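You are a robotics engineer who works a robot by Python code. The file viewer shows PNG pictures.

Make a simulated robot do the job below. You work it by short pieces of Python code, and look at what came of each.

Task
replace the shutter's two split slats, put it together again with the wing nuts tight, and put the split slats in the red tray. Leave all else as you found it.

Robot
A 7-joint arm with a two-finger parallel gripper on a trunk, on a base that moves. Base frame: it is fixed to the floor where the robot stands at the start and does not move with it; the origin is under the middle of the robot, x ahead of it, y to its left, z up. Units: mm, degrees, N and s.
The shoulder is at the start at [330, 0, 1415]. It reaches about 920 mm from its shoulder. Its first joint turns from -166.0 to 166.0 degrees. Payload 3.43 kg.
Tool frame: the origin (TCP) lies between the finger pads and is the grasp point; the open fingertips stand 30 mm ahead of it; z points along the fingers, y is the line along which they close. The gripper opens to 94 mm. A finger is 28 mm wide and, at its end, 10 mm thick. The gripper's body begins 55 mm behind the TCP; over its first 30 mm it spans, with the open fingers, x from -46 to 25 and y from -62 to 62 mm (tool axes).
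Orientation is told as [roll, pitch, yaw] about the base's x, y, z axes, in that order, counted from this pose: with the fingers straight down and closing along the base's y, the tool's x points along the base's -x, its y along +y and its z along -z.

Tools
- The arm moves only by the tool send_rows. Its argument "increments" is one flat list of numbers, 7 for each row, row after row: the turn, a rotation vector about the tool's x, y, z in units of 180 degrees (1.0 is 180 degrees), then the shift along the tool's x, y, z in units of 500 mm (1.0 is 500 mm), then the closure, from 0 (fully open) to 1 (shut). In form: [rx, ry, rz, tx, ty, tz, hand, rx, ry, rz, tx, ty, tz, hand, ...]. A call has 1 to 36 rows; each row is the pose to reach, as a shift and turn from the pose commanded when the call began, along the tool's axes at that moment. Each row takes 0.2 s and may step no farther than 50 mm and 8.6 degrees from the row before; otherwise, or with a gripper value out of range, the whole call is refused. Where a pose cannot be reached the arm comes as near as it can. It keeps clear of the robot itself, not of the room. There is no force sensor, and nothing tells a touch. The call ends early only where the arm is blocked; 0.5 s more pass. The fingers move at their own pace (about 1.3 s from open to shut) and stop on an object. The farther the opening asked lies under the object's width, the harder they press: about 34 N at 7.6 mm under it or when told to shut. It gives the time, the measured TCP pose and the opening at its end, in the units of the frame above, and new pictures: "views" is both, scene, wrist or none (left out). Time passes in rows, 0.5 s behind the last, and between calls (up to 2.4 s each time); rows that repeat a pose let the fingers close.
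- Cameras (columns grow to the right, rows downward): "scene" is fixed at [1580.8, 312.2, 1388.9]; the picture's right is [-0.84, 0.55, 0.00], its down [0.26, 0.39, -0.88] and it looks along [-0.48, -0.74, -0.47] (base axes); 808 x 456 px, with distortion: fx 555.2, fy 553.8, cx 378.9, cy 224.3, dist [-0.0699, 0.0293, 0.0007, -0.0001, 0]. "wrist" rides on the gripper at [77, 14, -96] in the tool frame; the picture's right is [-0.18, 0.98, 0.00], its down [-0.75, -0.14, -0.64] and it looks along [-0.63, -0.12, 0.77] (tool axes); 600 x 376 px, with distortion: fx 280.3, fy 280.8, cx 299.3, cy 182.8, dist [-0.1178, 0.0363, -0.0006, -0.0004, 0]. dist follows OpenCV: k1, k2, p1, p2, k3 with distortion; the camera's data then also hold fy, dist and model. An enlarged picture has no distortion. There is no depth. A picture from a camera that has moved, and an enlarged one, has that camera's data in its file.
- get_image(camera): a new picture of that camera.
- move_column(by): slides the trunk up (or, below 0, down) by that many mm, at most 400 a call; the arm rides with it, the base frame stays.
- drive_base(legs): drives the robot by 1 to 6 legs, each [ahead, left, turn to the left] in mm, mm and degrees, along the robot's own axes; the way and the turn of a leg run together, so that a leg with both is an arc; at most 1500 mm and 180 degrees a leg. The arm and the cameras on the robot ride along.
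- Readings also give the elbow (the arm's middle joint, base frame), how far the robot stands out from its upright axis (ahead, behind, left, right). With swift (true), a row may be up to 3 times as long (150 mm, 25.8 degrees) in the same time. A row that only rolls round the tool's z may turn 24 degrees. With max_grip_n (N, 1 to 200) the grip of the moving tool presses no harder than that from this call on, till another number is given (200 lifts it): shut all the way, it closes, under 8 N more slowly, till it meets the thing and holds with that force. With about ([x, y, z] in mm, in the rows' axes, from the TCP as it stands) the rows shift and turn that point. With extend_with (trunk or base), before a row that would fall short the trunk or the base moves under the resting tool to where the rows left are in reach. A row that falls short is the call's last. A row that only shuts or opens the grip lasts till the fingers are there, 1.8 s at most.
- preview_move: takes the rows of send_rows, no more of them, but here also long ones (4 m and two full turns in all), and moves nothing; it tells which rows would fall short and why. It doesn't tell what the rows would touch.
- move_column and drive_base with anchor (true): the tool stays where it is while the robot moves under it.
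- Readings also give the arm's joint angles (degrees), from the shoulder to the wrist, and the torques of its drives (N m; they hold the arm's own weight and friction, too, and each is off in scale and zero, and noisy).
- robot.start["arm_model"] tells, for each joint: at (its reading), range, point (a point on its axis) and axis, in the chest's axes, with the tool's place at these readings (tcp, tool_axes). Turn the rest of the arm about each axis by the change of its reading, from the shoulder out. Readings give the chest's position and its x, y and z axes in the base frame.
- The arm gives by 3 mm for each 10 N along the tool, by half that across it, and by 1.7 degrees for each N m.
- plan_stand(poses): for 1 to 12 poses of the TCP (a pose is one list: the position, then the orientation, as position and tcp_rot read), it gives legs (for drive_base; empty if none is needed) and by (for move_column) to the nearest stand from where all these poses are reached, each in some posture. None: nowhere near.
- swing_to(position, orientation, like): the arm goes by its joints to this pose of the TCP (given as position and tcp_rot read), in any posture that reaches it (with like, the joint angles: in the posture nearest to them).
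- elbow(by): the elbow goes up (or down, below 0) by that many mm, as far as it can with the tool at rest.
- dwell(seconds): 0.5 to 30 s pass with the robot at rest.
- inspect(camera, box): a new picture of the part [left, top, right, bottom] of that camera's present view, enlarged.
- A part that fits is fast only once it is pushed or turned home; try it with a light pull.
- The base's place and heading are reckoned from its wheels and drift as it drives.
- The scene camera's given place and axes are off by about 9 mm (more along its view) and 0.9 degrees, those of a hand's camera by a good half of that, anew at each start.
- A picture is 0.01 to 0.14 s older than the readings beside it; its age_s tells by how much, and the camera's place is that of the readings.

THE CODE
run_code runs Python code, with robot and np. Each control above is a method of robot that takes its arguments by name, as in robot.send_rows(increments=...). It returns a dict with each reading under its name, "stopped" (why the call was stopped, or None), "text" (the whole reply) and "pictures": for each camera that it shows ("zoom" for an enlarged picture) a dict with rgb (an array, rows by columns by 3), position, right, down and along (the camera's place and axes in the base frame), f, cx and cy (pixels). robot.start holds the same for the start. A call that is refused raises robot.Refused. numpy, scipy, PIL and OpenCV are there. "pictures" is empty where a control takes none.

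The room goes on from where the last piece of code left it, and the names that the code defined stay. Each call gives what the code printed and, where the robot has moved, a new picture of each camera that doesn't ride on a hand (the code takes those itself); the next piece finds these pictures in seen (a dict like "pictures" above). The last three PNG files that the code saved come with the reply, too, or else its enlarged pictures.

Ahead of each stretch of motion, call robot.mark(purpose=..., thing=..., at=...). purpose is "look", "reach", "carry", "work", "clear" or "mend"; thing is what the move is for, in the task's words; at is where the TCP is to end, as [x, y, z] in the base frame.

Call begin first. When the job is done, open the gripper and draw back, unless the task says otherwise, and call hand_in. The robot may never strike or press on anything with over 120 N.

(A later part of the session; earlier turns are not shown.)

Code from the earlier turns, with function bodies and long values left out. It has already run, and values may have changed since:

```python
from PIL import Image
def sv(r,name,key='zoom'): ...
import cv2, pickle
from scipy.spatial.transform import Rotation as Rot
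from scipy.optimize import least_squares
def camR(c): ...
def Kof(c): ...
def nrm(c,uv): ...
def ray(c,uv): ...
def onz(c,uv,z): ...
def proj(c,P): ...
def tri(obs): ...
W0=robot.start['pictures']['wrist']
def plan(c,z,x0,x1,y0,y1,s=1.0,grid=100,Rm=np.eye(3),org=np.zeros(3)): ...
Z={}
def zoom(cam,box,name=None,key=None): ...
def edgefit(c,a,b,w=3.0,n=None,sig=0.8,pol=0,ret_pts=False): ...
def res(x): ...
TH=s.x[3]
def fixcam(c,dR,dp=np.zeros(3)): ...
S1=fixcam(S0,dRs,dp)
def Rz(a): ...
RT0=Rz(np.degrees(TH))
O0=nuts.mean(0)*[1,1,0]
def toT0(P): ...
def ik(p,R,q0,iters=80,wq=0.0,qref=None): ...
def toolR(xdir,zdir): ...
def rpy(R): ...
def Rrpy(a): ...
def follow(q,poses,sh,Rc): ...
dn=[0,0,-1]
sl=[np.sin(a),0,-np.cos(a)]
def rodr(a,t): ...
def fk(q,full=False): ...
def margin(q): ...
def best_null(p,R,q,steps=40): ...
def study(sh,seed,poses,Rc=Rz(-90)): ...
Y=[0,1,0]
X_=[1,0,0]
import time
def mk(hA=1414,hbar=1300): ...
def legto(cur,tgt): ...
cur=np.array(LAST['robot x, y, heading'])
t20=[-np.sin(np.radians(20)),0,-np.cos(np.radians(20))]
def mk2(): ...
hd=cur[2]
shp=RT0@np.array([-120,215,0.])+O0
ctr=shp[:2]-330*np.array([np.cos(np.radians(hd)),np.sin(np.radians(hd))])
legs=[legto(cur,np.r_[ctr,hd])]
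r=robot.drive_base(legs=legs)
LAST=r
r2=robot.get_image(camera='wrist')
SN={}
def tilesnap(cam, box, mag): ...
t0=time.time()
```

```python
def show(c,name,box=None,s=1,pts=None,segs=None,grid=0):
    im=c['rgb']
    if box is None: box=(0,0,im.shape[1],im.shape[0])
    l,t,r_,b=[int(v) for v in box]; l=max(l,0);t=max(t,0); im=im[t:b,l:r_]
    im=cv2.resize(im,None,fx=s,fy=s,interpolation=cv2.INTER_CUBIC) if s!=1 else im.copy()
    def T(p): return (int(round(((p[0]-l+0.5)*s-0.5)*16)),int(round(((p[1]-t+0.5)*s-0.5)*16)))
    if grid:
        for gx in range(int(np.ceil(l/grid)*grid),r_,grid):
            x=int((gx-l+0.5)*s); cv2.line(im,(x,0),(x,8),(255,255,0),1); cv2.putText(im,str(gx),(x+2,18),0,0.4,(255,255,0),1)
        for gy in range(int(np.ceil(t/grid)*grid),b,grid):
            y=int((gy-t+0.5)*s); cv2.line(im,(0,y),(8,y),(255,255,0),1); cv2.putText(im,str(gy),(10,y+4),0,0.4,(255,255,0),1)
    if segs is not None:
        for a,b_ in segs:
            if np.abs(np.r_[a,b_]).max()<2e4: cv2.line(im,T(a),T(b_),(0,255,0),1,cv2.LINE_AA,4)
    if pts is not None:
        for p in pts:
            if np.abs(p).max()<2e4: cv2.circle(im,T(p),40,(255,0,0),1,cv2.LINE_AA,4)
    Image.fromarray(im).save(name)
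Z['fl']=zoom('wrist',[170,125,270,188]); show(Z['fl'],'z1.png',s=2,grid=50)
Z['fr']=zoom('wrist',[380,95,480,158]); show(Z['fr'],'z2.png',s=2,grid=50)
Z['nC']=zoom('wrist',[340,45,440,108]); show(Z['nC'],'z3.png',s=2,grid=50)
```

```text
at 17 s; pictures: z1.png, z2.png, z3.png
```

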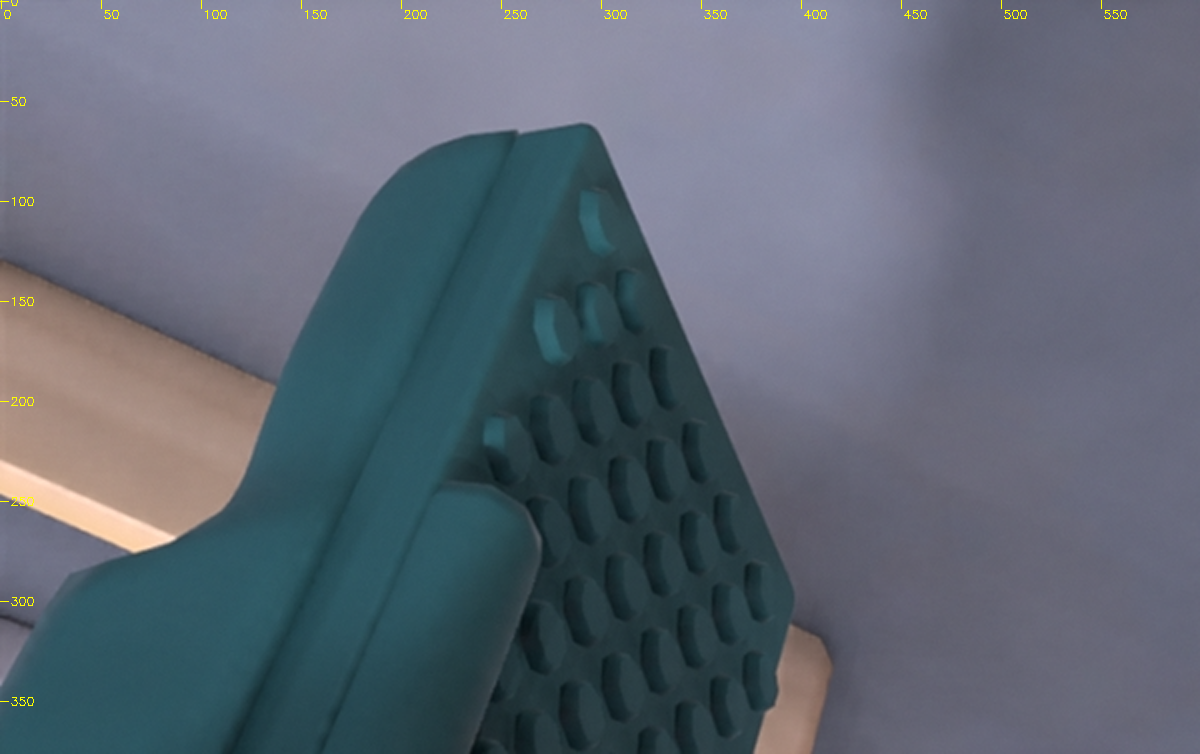

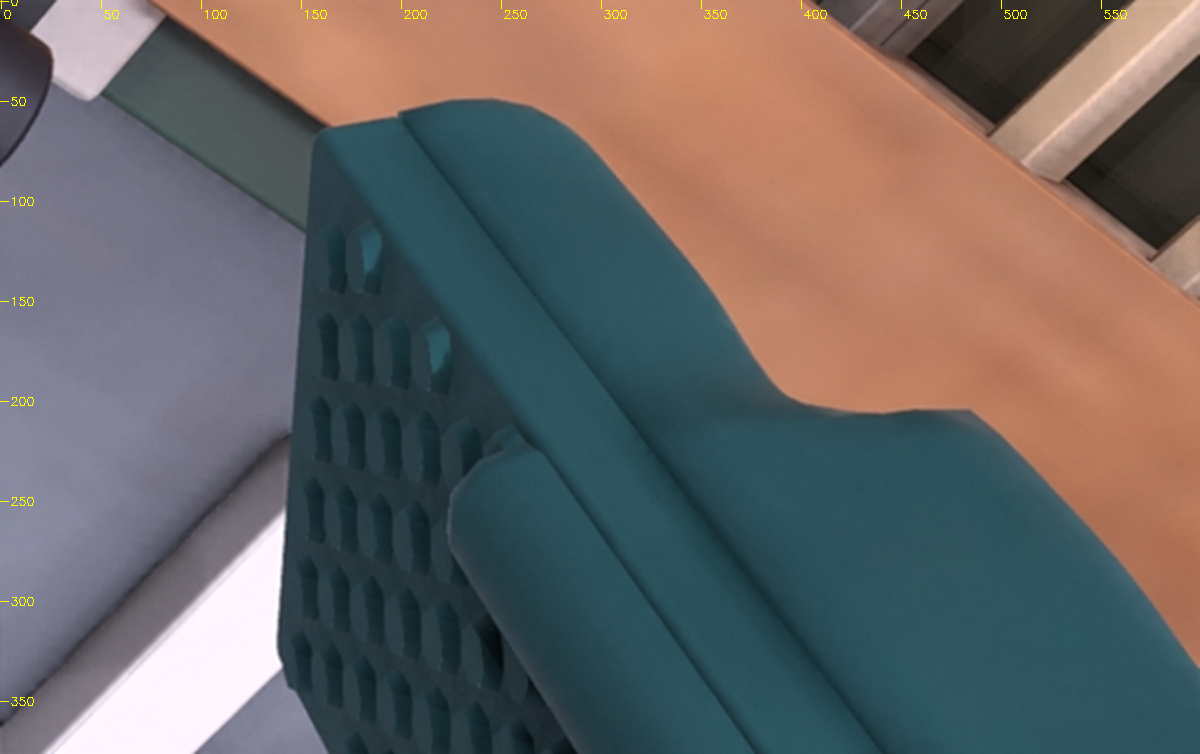

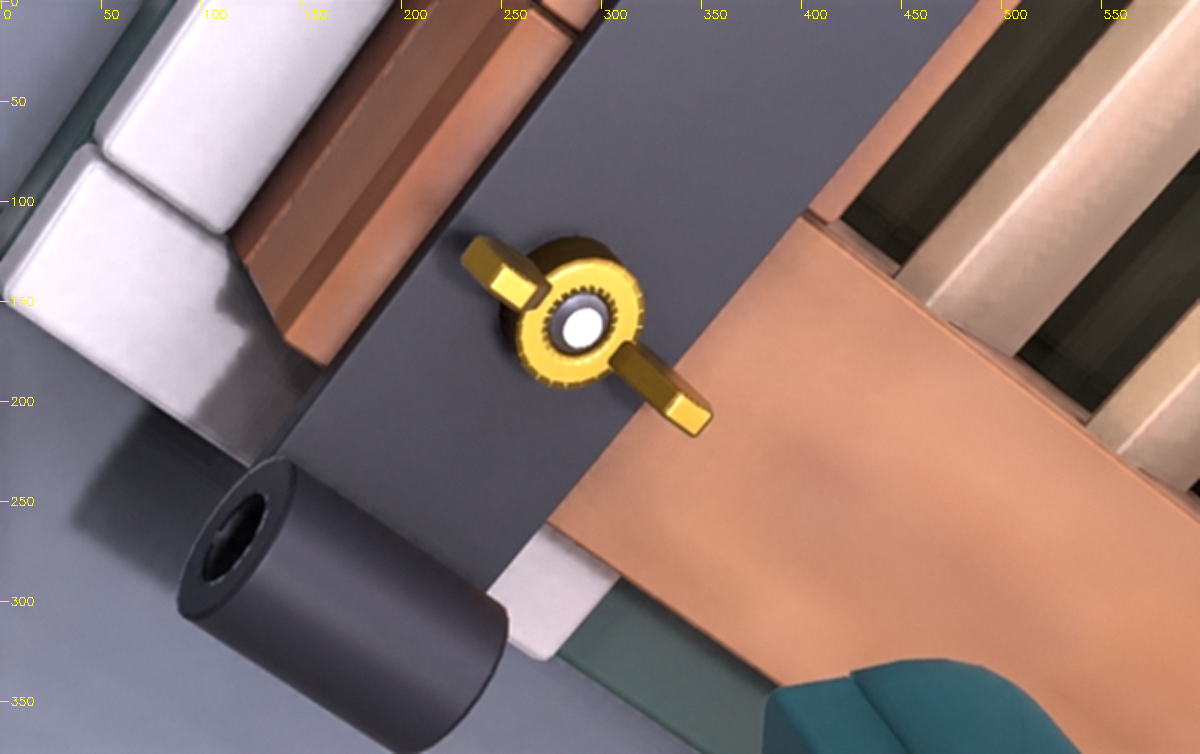

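```python
w2=SN['w2']
Rt=Rrpy(LAST['tcp_rot']); Rct0=Rt.T@camR(w2); pct0=Rt.T@(w2['position']-np.array(LAST['position']))
print(Rct0.T.round(4),pct0)
Rt0=Rrpy(robot.start['tcp_rot']); print((Rt0.T@camR(W0)).T.round(4), Rt0.T@(W0['position']-np.array(robot.start['position'])))
Z['bl']=zoom('wrist',[110,200,310,326]); Z['br']=zoom('wrist',[370,180,570,306])
show(Z['bl'],'z1.png',s=2,grid=50); show(Z['br'],'z2.png',s=2,grid=50)
```

```text
[[-0.18  0.98  0.  ]
 [-0.75 -0.14 -0.64]
 [-0.63 -0.12  0.77]] [ 75.41  13.38 -97.3 ]
[[-0.18  0.98  0.  ]
 [-0.75 -0.14 -0.64]
 [-0.63 -0.12  0.77]] [ 74.8   14.53 -95.45]
at 17 s; pictures: z1.png, z2.png
```

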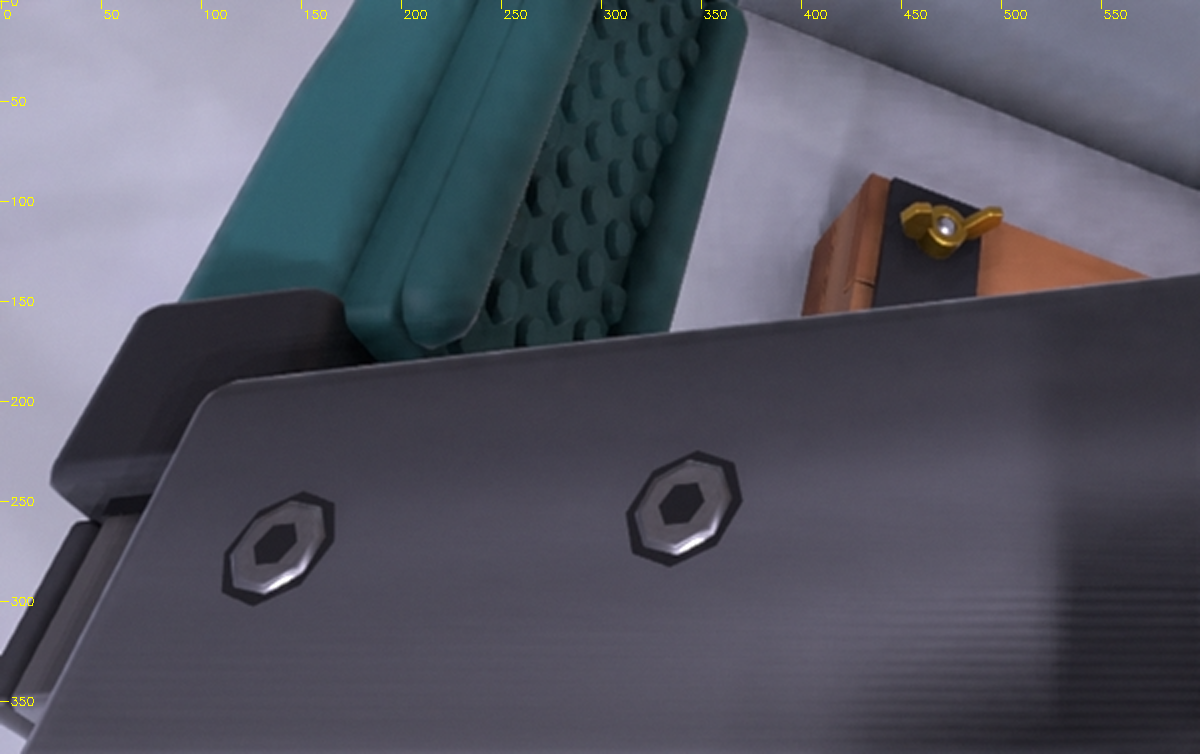

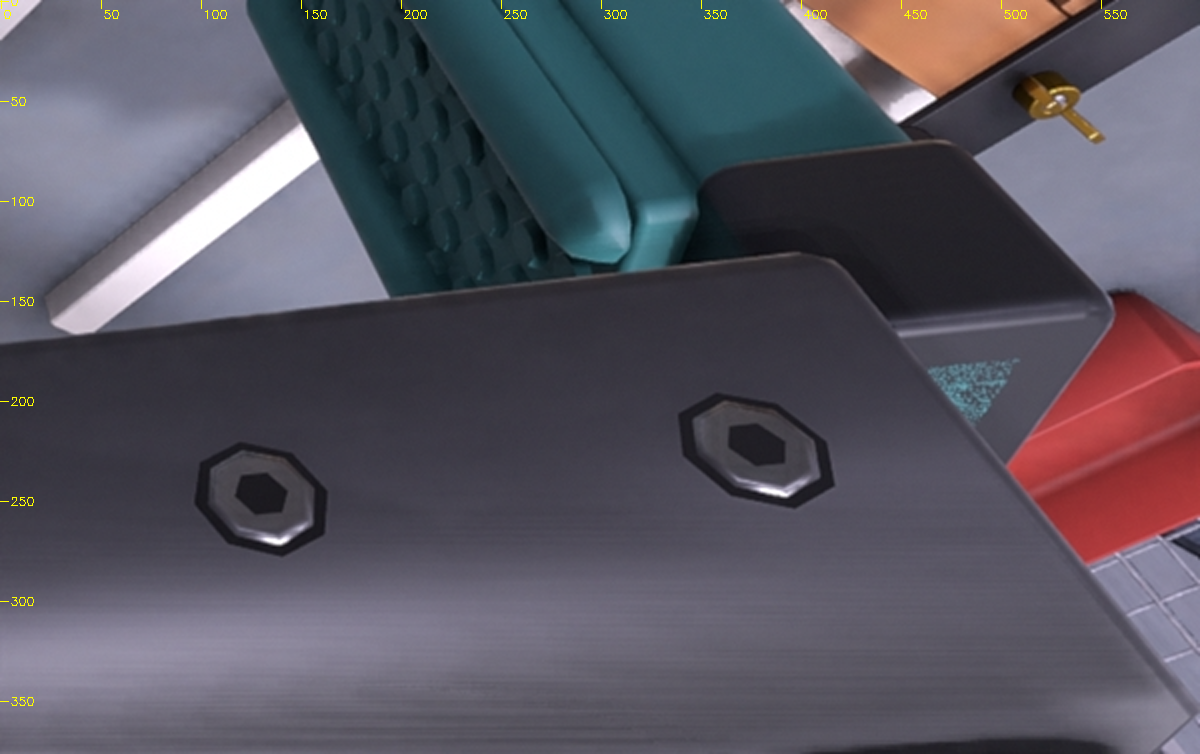

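```python
np.set_printoptions(precision=3)
L_={}
for k,c,a,b in [('tipL',Z['fl'],(303,76),(392,280)),('tipR',Z['fr'],(154,82),(138,310)),
   ('bodyY1',Z['bl'],(130,188),(590,139)),('bodyY2',Z['br'],(10,171),(380,127)),('bodyZL',Z['bl'],(95,207),(20,355)),('bodyZR',Z['br'],(455,172),(590,347)),
   ('ridL',Z['bl'],(370,25),(336,158)),('ridR',Z['br'],(128,15),(192,142)),('frontL',Z['fl'],(262,66.5),(286,62)),('frontR',Z['fr'],(166,63),(196,58.5))]:
    E,sd,m,n=edgefit(c,a,b,w=4,sig=1.0); L_[k]=E; print(k,round(sd,2),m,n)
scr=np.vstack([nrm(Z['bl'],[(137.5,272),(340,251.5)]),nrm(Z['br'],[(130.5,246.5),(378,222)])])
def ldist(E,P,D,Rc_,pc):
    n=Rc_.T@np.cross(np.array(P,float)-pc,D); n/=np.linalg.norm(n[:2]); return E@n*840
def resf(x):
    Rc_=Rot.from_rotvec(x[:3]).as_matrix()@Rct0; pc=x[3:6]; w,xs,zs,y1,y2,yb,zb,yr,xr=x[6:]; h=94.1/2
    o=[ldist(L_['tipL'],[0,-h,29.7],[1,0,0],Rc_,pc),ldist(L_['tipR'],[0,h,29.7],[1,0,0],Rc_,pc),
       ldist(L_['bodyY1'],[xs,0,zb],[0,1,0],Rc_,pc),ldist(L_['bodyY2'],[xs,0,zb],[0,1,0],Rc_,pc),
       ldist(L_['bodyZL'],[xs,-yb,0],[0,0,1],Rc_,pc),ldist(L_['bodyZR'],[xs,yb,0],[0,0,1],Rc_,pc),
       ldist(L_['ridL'],[xr,-yr,0],[0,0,1],Rc_,pc),ldist(L_['ridR'],[xr,yr,0],[0,0,1],Rc_,pc),
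       ldist(L_['frontL'],[w,0,29.7],[0,1,0],Rc_,pc),ldist(L_['frontR'],[w,0,29.7],[0,1,0],Rc_,pc)]
    P=np.array([[xs,-y2,zs],[xs,-y1,zs],[xs,y1,zs],[xs,y2,zs],[-w,-h,30],[-w,h,30]]); Xc=(P-pc)@Rc_
    ob=np.vstack([scr,nrm(Z['fl'],[(397.5,296)]),nrm(Z['fr'],[(136.5,327)])])
    o.append(((Xc[:,:2]/Xc[:,2:]-ob[:,:2])*840*np.array([1,1,1,1,.4,.4])[:,None]).ravel())
    o.append([(zb+55)*0.1,(xr+13)*0.1]); o.append((pc-[77,14,-96])*0.02)
    return np.concatenate(o)
s=least_squares(resf,np.r_[0,0,0,77,14,-96,11,18,-66,25,42,55,-55,45,-13]); print(np.degrees(s.x[:3]),s.x[3:]); print(s.fun)
cov=np.linalg.inv(s.jac.T@s.jac)*0.3**2; print(np.sqrt(np.diag(cov))*np.r_[[57.3]*3,[1]*12])
RCT=Rot.from_rotvec(s.x[:3]).as_matrix()@Rct0; PCT=s.x[3:6].copy()
```

```text
tipL 0.05 74 74
tipR 0.09 74 76
bodyY1 0.38 123 154
bodyY2 0.33 98 124
bodyZL 0.08 51 55
bodyZR 0.85 72 73
ridL 0.04 45 45
ridR 0.05 45 47
frontL 0.04 8 8
frontR 0.1 10 10
[ 0.012 -0.36  -0.072] [ 77.367   6.623 -94.215  13.555  24.046 -63.     21.338  38.838  45.95  -54.744  44.119 -11.428]
[ 0.09   0.032 -0.038  0.058 -1.388  1.405  1.324 -1.357 -0.211  0.244 -0.244  0.239 -0.144  0.105  0.081 -0.081  0.02   0.011 -0.054  0.027 -0.117 -0.262
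  0.156  0.222  0.113 -0.006 -0.064  0.03   0.305  0.185 -0.048 -0.28   0.026  0.157  0.007 -0.148  0.036]
[0.025 0.102 0.027 0.234 0.097 0.153 0.061 0.455 0.261 0.17  0.306 0.362 0.322 0.247 0.515]
at 17 s; pictures: none, as the robot has not moved
```

```python
SN['s2']=tilesnap('scene',[190,175,545,440],5); print(SN['s2']['rgb'].shape)
show(SN['s2'],'z1.png',grid=100)
SN['s2sp']=tilesnap('scene',[305,115,440,190],6)
SN['s2f']=tilesnap('scene',[370,15,500,90],6); show(SN['s2f'],'z2.png',grid=50)
SN['w2h']=tilesnap('wrist',[330,0,600,215],6); show(SN['w2h'],'z3.png',grid=100)
```

```text
(1348, 1803, 3)
at 17 s; pictures: z1.png, z2.png, z3.png
```

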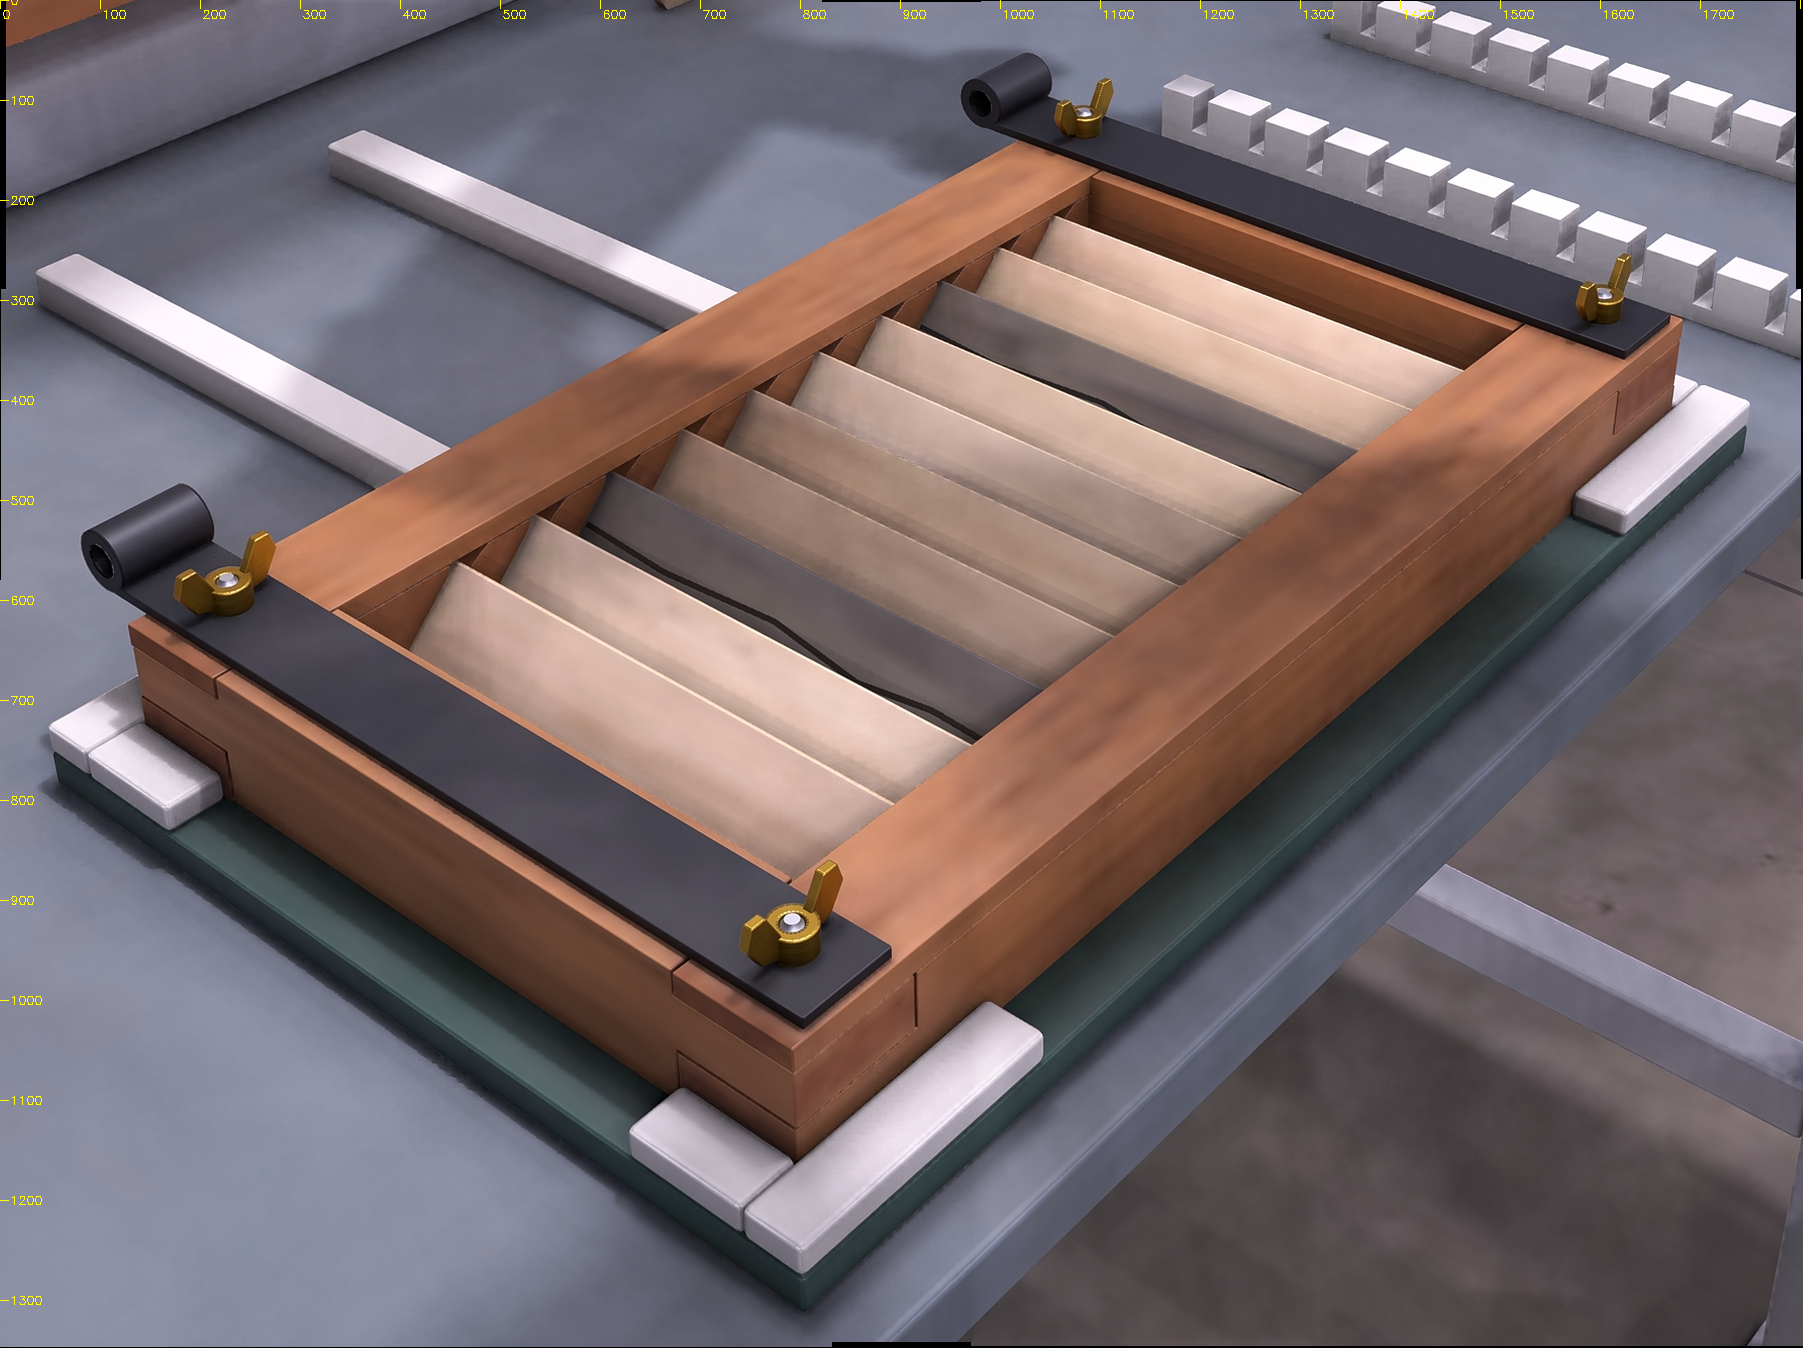

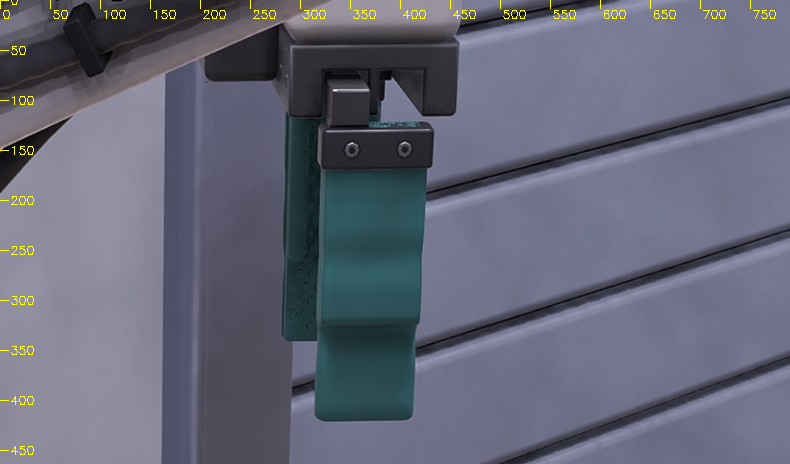

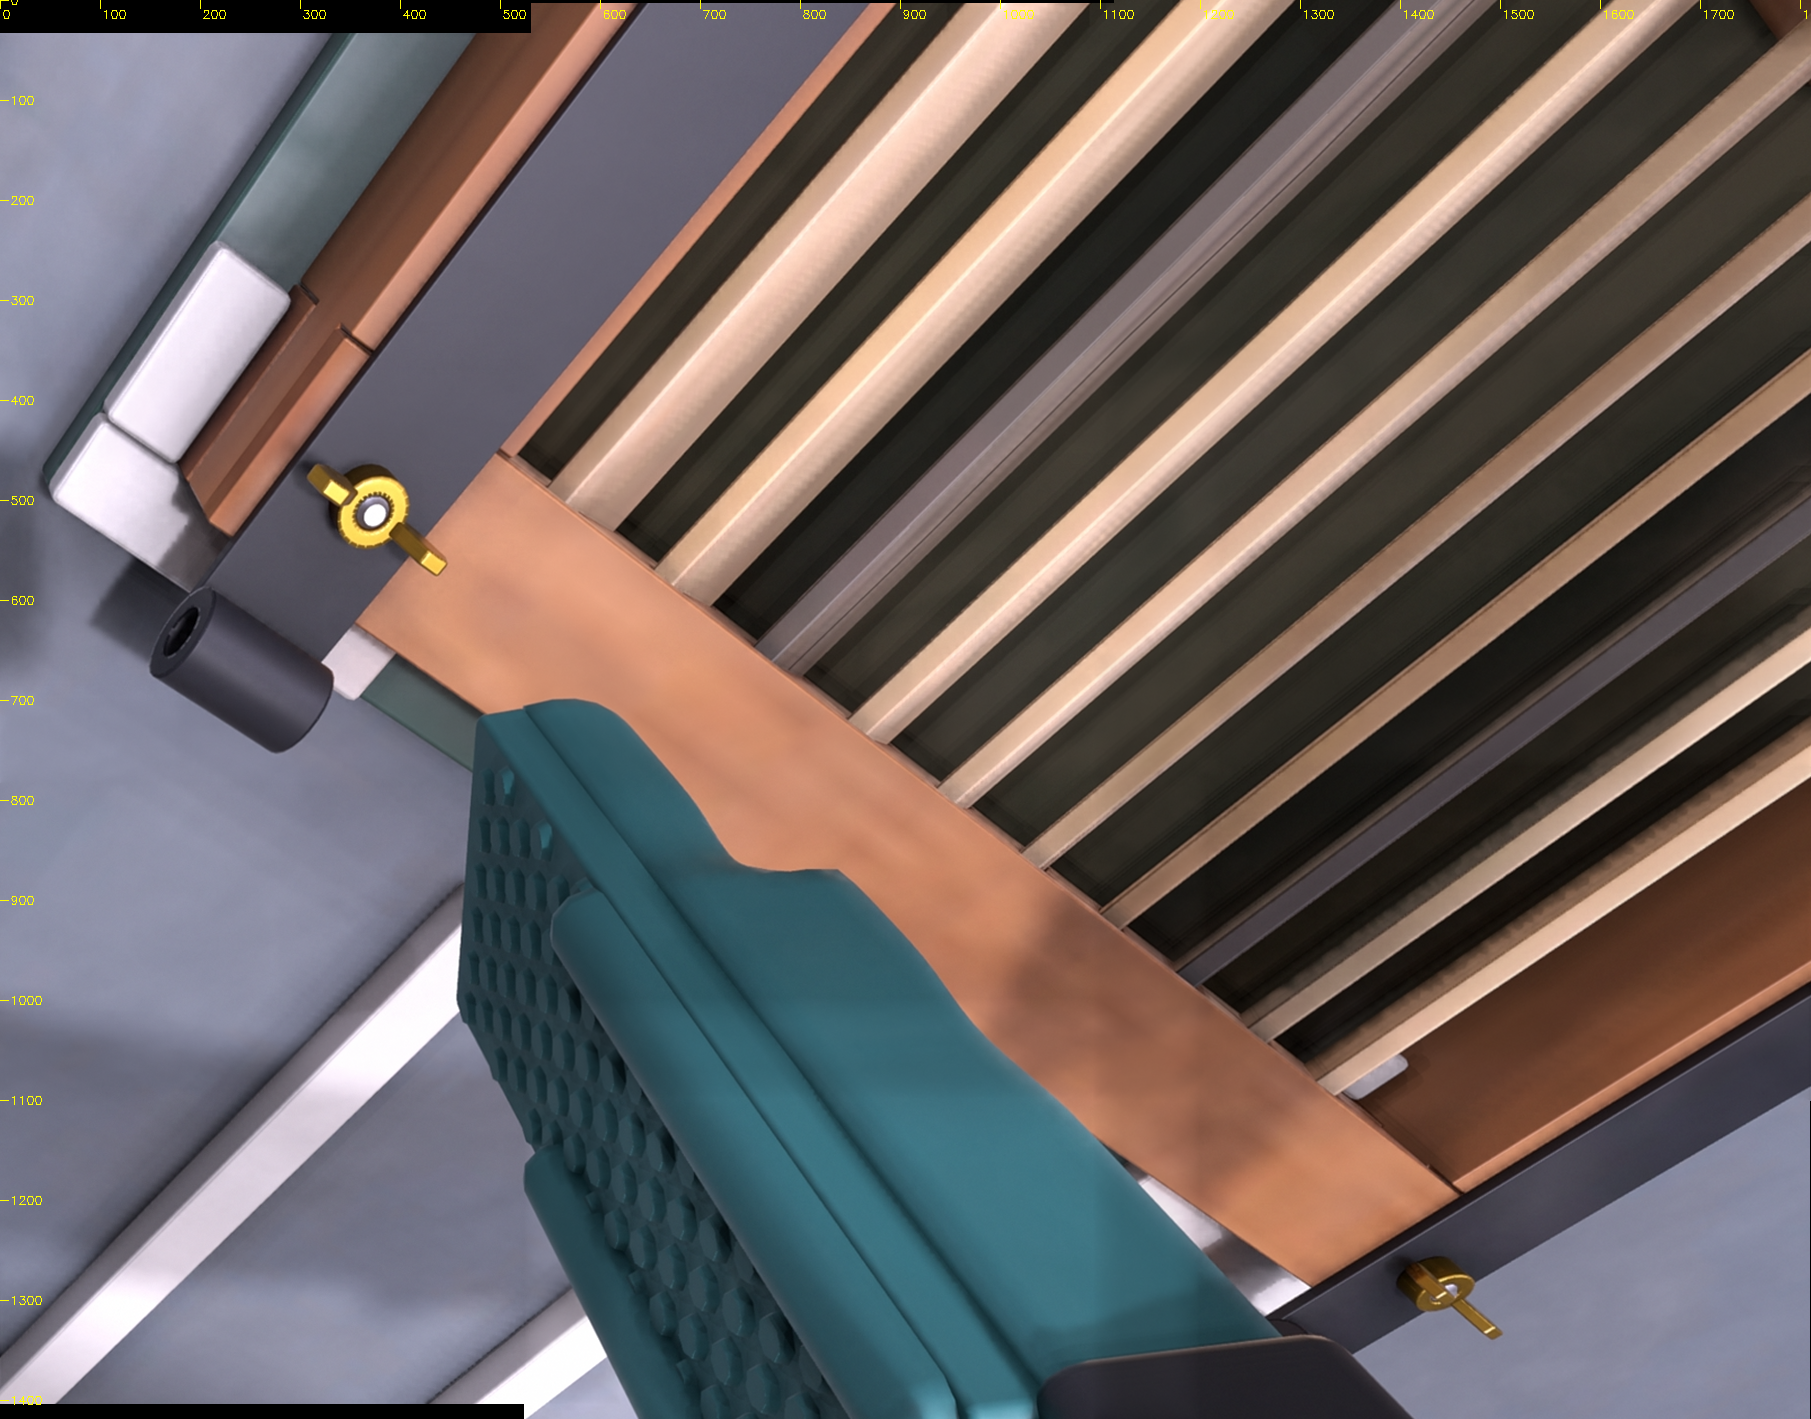

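```python
def pose_of(r): return np.array(r['position'],float),Rrpy(r['tcp_rot'])
def setcam(c,p,R):
    o=dict(c); o['position']=np.array(p,float); o['right'],o['down'],o['along']=R.T; return o
def pj(c,P,p=None,R=None):
    R=camR(c) if R is None else R; p=c['position'] if p is None else p
    X=(np.array(P,float).reshape(-1,3)-p)@R
    return X[:,:2]/X[:,2:]*c['f']+[c['cx'],c['cy']]
pt2,Rt2=pose_of(LAST)
par0=dict(ox=0,oy=0,oth=0,L=217,W=128,Wi=90,zt=905,tc=8,sx=197,sy=109,zs=920,sw=16,ts=3,ye=125,Li=178)
def SP(m):
    g=m; zt=g['zt']; zp=zt+g['ts']
    return dict(A=[g['sx'],-g['sy'],g['zs']],B=[g['sx'],g['sy'],g['zs']],C=[-g['sx'],-g['sy'],g['zs']],D=[-g['sx'],g['sy'],g['zs']],
      Ao=[g['L'],-g['W'],zt],Bo=[g['L'],g['W'],zt],Do=[-g['L'],g['W'],zt],Co=[-g['L'],-g['W'],zt],Aol=[g['L'],-g['W'],zt-g['tc']],Bol=[g['L'],g['W'],zt-g['tc']],
      Ai=[g['L'],-g['Wi'],zt],Bi=[g['L'],g['Wi'],zt],Ci=[-g['L'],-g['Wi'],zt],Ail=[g['L'],-g['Wi'],zt-g['tc']],Bil=[g['L'],g['Wi'],zt-g['tc']],
      sB1=[g['sx']+g['sw'],g['ye'],zp],sB2=[g['sx']-g['sw'],g['ye'],zp],sB1l=[g['sx']+g['sw'],g['ye'],zt],sD1=[-g['sx']+g['sw'],g['ye'],zp],sD2=[-g['sx']-g['sw'],g['ye'],zp],
      Cr=[-g['Li'],-g['Wi'],zt],Ar=[g['Li'],-g['Wi'],zt],Dr=[-g['Li'],g['Wi'],zt])
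ob_s={'A':(227,578),'B':(792,919),'C':(1084,112),'D':(1605,294),'Ao':(128,624),'Bo':(793,1049),'Do':(1683,318),'Aol':(131,644),'Bol':(794,1074),'Ai':(216,679),'Bi':(673,970),'Ail':(216,698),'Bil':(673,993),
      'sB1':(803,1019),'sB2':(892,950),'sB1l':(803,1029),'sD1':(1625,353),'sD2':(1670,316),'Cr':(1091,177),'Ar':(341,612),'Dr':(1515,328)}
ob_w={'C':(375,514),'A':(1451,1291),'Co':(209,524),'Ci':(346,336),'Cr':(513,461),'Ar':(1452,1186)}
keys=list(par0)
def S2B(m,P): return (np.array(P,float).reshape(-1,3)@Rz(m['oth']).T+[m['ox'],m['oy'],0])@RT0.T+O0
Rs0=camR(S1); ps0=S1['position']
def resb(x):
    m=dict(zip(keys,x)); n=len(keys); Rs=Rot.from_rotvec(np.radians(x[n:n+3])).as_matrix()@Rs0; ps=ps0+x[n+3:n+6]
    P=SP(m); o=[]
    for k,uv in ob_s.items(): o.append((pj(SN['s2'],S2B(m,P[k]),ps,Rs)[0]-uv)/1.5)
    for k,uv in ob_w.items(): o.append((pj(SN['w2h'],S2B(m,P[k]),pt2+Rt2@PCT,Rt2@RCT)[0]-uv)/3)
    tip=np.array([[14,57,30],[-14,57,30]])@Rt2.T+pt2
    uv=pj(SN['s2f'],np.array([[0,55,30],[0,-47,30]])@Rt2.T+pt2,ps,Rs)
    o.append((uv[0]-(363,420))/4); o.append([(uv[1,1]-340)/3])
    o.append(x[n:n+2]/0.05); o.append([x[n+5]/6])
    return np.concatenate(o)
s=least_squares(resb,np.r_[[par0[k] for k in keys],np.zeros(6)],loss='soft_l1'); M=dict(zip(keys,s.x)); print({k:round(v,2) for k,v in M.items()}); print(s.x[len(keys):]); print(s.fun.round(1))
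print(np.sqrt(np.diag(np.linalg.inv(s.jac.T@s.jac))).round(2))
XS=s.x.copy()
```

```text
{'ox': np.float64(-19.58), 'oy': np.float64(-16.28), 'oth': np.float64(-0.9), 'L': np.float64(216.84), 'W': np.float64(128.03), 'Wi': np.float64(88.48), 'zt': np.float64(907.14), 'tc': np.float64(7.05), 'sx': np.float64(195.4), 'sy': np.float64(108.42), 'zs': np.float64(919.58), 'sw': np.float64(15.34), 'ts': np.float64(2.79), 'ye': np.float64(125.62), 'Li': np.float64(174.11)}
[ -0.034   0.     -0.87  -12.634 -33.895  -5.393]
[ 0.5  0.5  0.6  0.8  0.4 -0.5 -1.  -1.2  0.1 -0.4  0.1  0.1  0.5  0.5  0.5 -0.2  0.2 -1.4 -1.2 -0.4 -1.2  0.7  1.1  0.8 -0.1  0.3  0.2  0.9 -0.4 -0.8  0.5
  0.3 -0.2 -0.3 -0.3  0.1  0.2 -0.6 -1.7 -3.2 -0.6  1.6 -0.2  0.2 -0.2  0.9 -0.1 -0.6  0.5 -0.1 -0.3  0.2  0.3 -0.8  0.7  0.1  0.1 -0.7  0.  -0.9]
[3.46 0.83 0.11 2.39 1.5  1.07 3.   0.41 2.16 1.28 2.88 0.31 0.45 1.5  1.95 0.05 0.05 0.12 8.1  8.32 2.52]
at 17 s; pictures: none, as the robot has not moved
```

```python
RT=RT0@Rz(M['oth']); OT=S2B(M,[0,0,0])[0]
def toT(p,R=None):
    q=(np.array(p,float)-OT)@RT
    return q if R is None else (q,RT.T@R)
def toB(p,R=None):
    q=np.array(p,float)@RT.T+OT
    return q if R is None else (q,RT@R)
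def Rh(h): return toolR([np.cos(np.radians(h)),np.sin(np.radians(h)),0],dn)
def hd_of(R): return np.degrees(np.arctan2(R[1,0],R[0,0]))
OPEN=94.1
CMD=list(toT(pt2,Rt2)); CMD.append(OPEN)
LOG=[]
from scipy.interpolate import PchipInterpolator
def rowsto(poses,base=None):
    p0,R0=(base or CMD)[:2]; inc=[]
    for p,R,g in poses:
        inc+=list(Rot.from_matrix(R0.T@R).as_rotvec()/np.pi)+list(R0.T@(np.array(p)-p0)/500)+[float(np.clip(1-g/OPEN,0,1))]
    return [float(v) for v in inc]
def path(wps,v=42,w=8.0,start=None,blend=25,ease=True,vend=None):
    """wps: (p,R,g[,vmax]); straight legs with rounded corners; turn and opening run along"""
    st=start or CMD; P=[np.array(st[0],float)];Rs=[st[1]];G=[st[2]];V=[]
    for wp in wps:
        P.append(np.array(wp[0],float) if wp[0] is not None else P[-1]);Rs.append(wp[1] if wp[1] is not None else Rs[-1]);G.append(wp[2] if wp[2] is not None else G[-1]);V.append(wp[3] if len(wp)>3 else v)
    rv=[Rot.from_matrix(Rs[i].T@Rs[i+1]).as_rotvec() for i in range(len(wps))]
    D=[max(np.linalg.norm(P[i+1]-P[i])/V[i],np.degrees(np.linalg.norm(rv[i]))/w,1e-3) for i in range(len(wps))]
    Tc=np.r_[0,np.cumsum(D)]
    def at(t):
        i=min(max(np.searchsorted(Tc,t,side='right')-1,0),len(D)-1); u=np.clip((t-Tc[i])/D[i],0,1)
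        p=P[i]+(P[i+1]-P[i])*u
        for j in (i,i+1):
            if 0<j<len(D) and blend:
                va=(P[j]-P[j-1])/D[j-1]; vb=(P[j+1]-P[j])/D[j]
                tb=min(D[j-1]/2,D[j]/2,blend/max(np.linalg.norm(va),np.linalg.norm(vb),1e-6)); d=abs(t-Tc[j])
                if d<tb: p=p+(vb-va)*(tb-d)**2/(4*tb)
        return p,Rs[i]@Rot.from_rotvec(rv[i]*u).as_matrix(),G[i]+(G[i+1]-G[i])*u
    tot=Tc[-1]; n=int(np.ceil(tot+(1.0 if ease else 0)-1e-6)); wts=np.ones(n)
    if ease and n>=3: wts[0]=0.55; wts[-1]=0.45
    ts=np.cumsum(wts)/wts.sum()*tot
    return [at(t) for t in ts]
def rep(r):
    p,R=toT(*pose_of(r)); e=p-CMD[0]; er=np.degrees(Rot.from_matrix(R@CMD[1].T).as_rotvec())
    print('t',r['clock'],'cmd',CMD[0].round(1),'h %.1f'%hd_of(CMD[1]),'err',e.round(1),er.round(1),'open',r['opening'],'q',r['joint angles'],'tq',r['joint torques'],'el',toT(r['elbow']).round(0),'chest z',r['chest position'][2], ('STOPPED '+str(r['stopped'])) if r['stopped'] else '')
def send(poses,quiet=False,**kw):
    global LAST
    for i in range(0,len(poses),36):
        ch=poses[i:i+36]
        r=robot.send_rows(increments=rowsto(ch),**kw); LAST=r
        CMD[0],CMD[1],CMD[2]=np.array(ch[-1][0],float),ch[-1][1],ch[-1][2]
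        LOG.append((CMD[0].copy(),CMD[1].copy(),CMD[2],{k:v for k,v in r.items() if k!='pictures'}))
        if not quiet or r['stopped']: rep(r)
        if r['stopped'] or 'short' in r['text']:
            print(r['text']); raise RuntimeError('stopped')
    return r
def prev(poses):
    if len(poses)>36: poses=[poses[int(i)] for i in np.linspace(0,len(poses)-1,36)]
    r=robot.preview_move(increments=rowsto(poses)); print(len(poses),'rows:',r['text'])
def mark(purpose,thing,p): robot.mark(purpose=purpose,thing=thing,at=[float(v) for v in toB(p)])
VIEWS={}
def regview(name):
    c=robot.get_image(camera='wrist')['pictures']['wrist']
    VIEWS[name]=dict(cmd=(CMD[0].copy(),CMD[1].copy()),read=toT(*pose_of(LAST)),cam=toT(c['position'],camR(c)),raw=c,q=LAST['joint angles'])
    return c
print(CMD[0],hd_of(CMD[1]))
NUT={k:np.array(SP(M)[k]) for k in 'ABCD'}
# wing directions from the scene picture
n_=len(keys); RSC=RT.T@Rot.from_rotvec(np.radians(XS[n_:n_+3])).as_matrix()@Rs0; PSC=toT(ps0+XS[n_+3:n_+6])
def scam(c): return setcam(c,PSC,RSC)
def wcam(c,pose): return setcam(c,pose[0]+pose[1]@PCT,pose[1]@RCT)
sc=scam(SN['s2'])
for k,a,b in [('A',(185,572),(261,535)),('B',(755,918),(827,864)),('C',(1061,103),(1105,81)),('D',(1584,283),(1625,256))]:
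    for z in (929,):
        p=onz(sc,[a,b],z); d=p[0]-p[1]; print(k,z,p.mean(0),np.linalg.norm(d),np.degrees(np.arctan2(d[1],d[0])))
VIEWS['w2']=dict(cmd=(CMD[0].copy(),CMD[1].copy()),read=toT(*pose_of(LAST)),cam=toT(w2['position'],camR(w2)),q=LAST['joint angles'])
pp=path([([-205,-110,1020],Rh(62),30)]); prev(pp)
```

```text
[-295.511 -134.94  1154.6  ] 131.94841191156684
A 929 [ 196.089 -107.448  929.   ] 24.61491880540805 -3.5838148609573097
B 929 [195.712 108.698 929.   ] 24.34572276351656 -0.5534668694028891
C 929 [-192.559 -107.059  929.   ] 25.495224082422304 -1.99542396427144
D 929 [-193.716  108.668  929.   ] 24.935781737180914 -3.2788386849408426
10 rows: every row is in reach
at 17 s; pictures: scene
```

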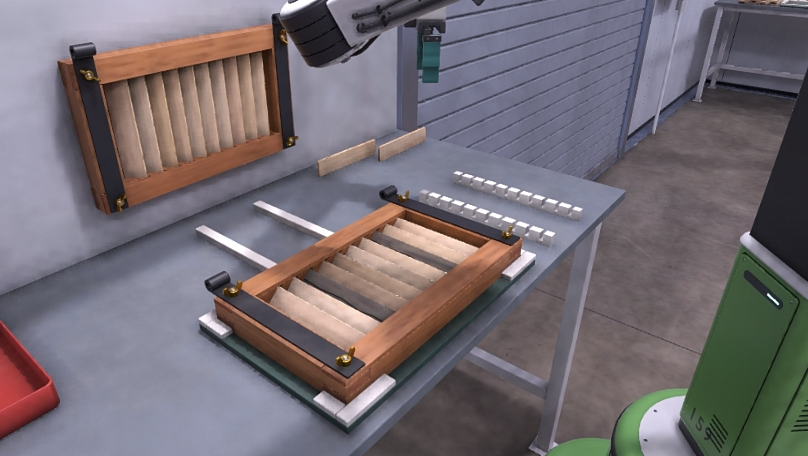

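```python
mark('reach','wing nut',[-195.4,-108.4,952])
send(path([([-232,-118,1062],Rh(66),55)]))
regview('w3'); SN['w3']=tilesnap('wrist',[130,0,560,250],4); show(SN['w3'],'z1.png',grid=100)
```

```text
t 19.8 cmd [-232. -118. 1062.] h 66.0 err [ 0.6 -0.1  0.9] [ 0.   0.1 -0.2] open 60.0 q [1.0, 73.9, 101.9, 113.6, -70.5, -85.8, -50.9] tq [-0.18, 15.14, -7.18, 1.11, -1.14, -0.15, 0.04] el [  92.  -63. 1304.] chest z 1414.4
at 20 s; pictures: scene, z1.png
```

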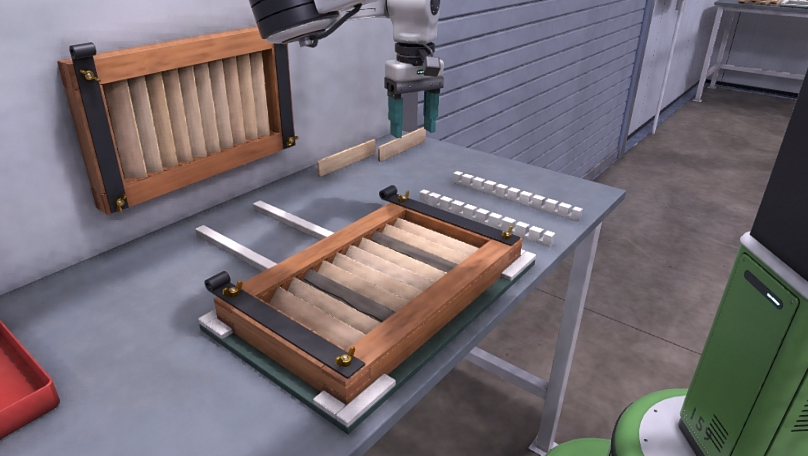

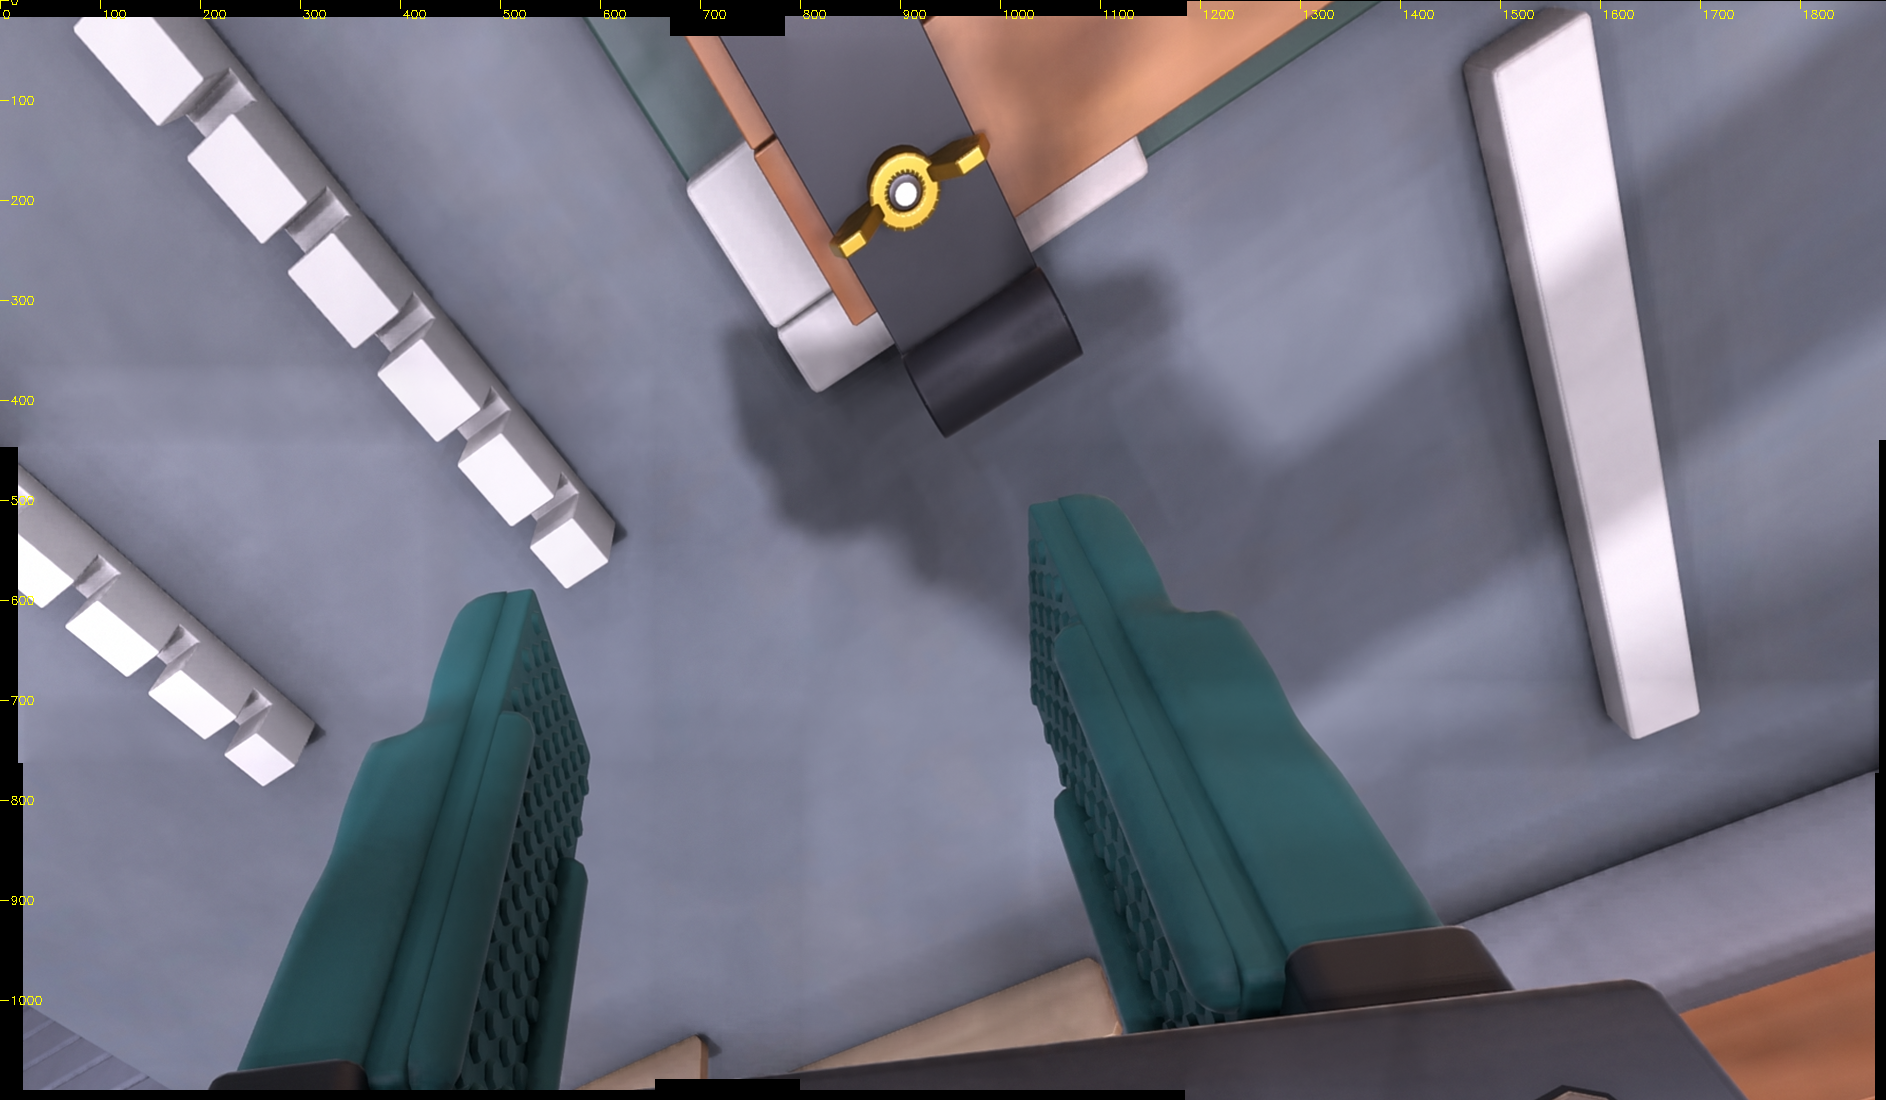

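```python
SN['s3f']=tilesnap('scene',[360,60,480,150],6)
o=[(wcam(SN['w2h'],VIEWS['w2']['cmd']),(375,514)),(wcam(SN['w3'],VIEWS['w3']['cmd']),(905.5,193.5))]
print(tri(o),tri(o+[(sc,(1084,112))]))
send(path([([-195.4,-108.4,977],Rh(-2),18)]))
regview('w4'); SN['w4']=tilesnap('wrist',[200,20,400,230],6); show(SN['w4'],'z1.png',grid=100)
SN['s4']=tilesnap('scene',[345,140,475,215],6); show(SN['s4'],'z2.png',grid=50,s=1.5)
```

```text
(array([-195.125, -108.634,  919.28 ]), [0.3, 0.3]) (array([-195.153, -108.595,  919.305]), [0.27, 0.34, 0.08])
t 23.0 cmd [-195.4 -108.4  977. ] h -2.0 err [-0.4  0.8  1.1] [ 0.2 -0.  -0.1] open 17.9 q [-0.3, 76.7, 117.8, 108.9, -67.3, -69.2, 18.0] tq [0.6, 14.97, -6.63, 1.02, -0.84, -0.15, 0.11] el [ 100.  -56. 1314.] chest z 1416.9
at 23 s; pictures: scene, z1.png, z2.png
```

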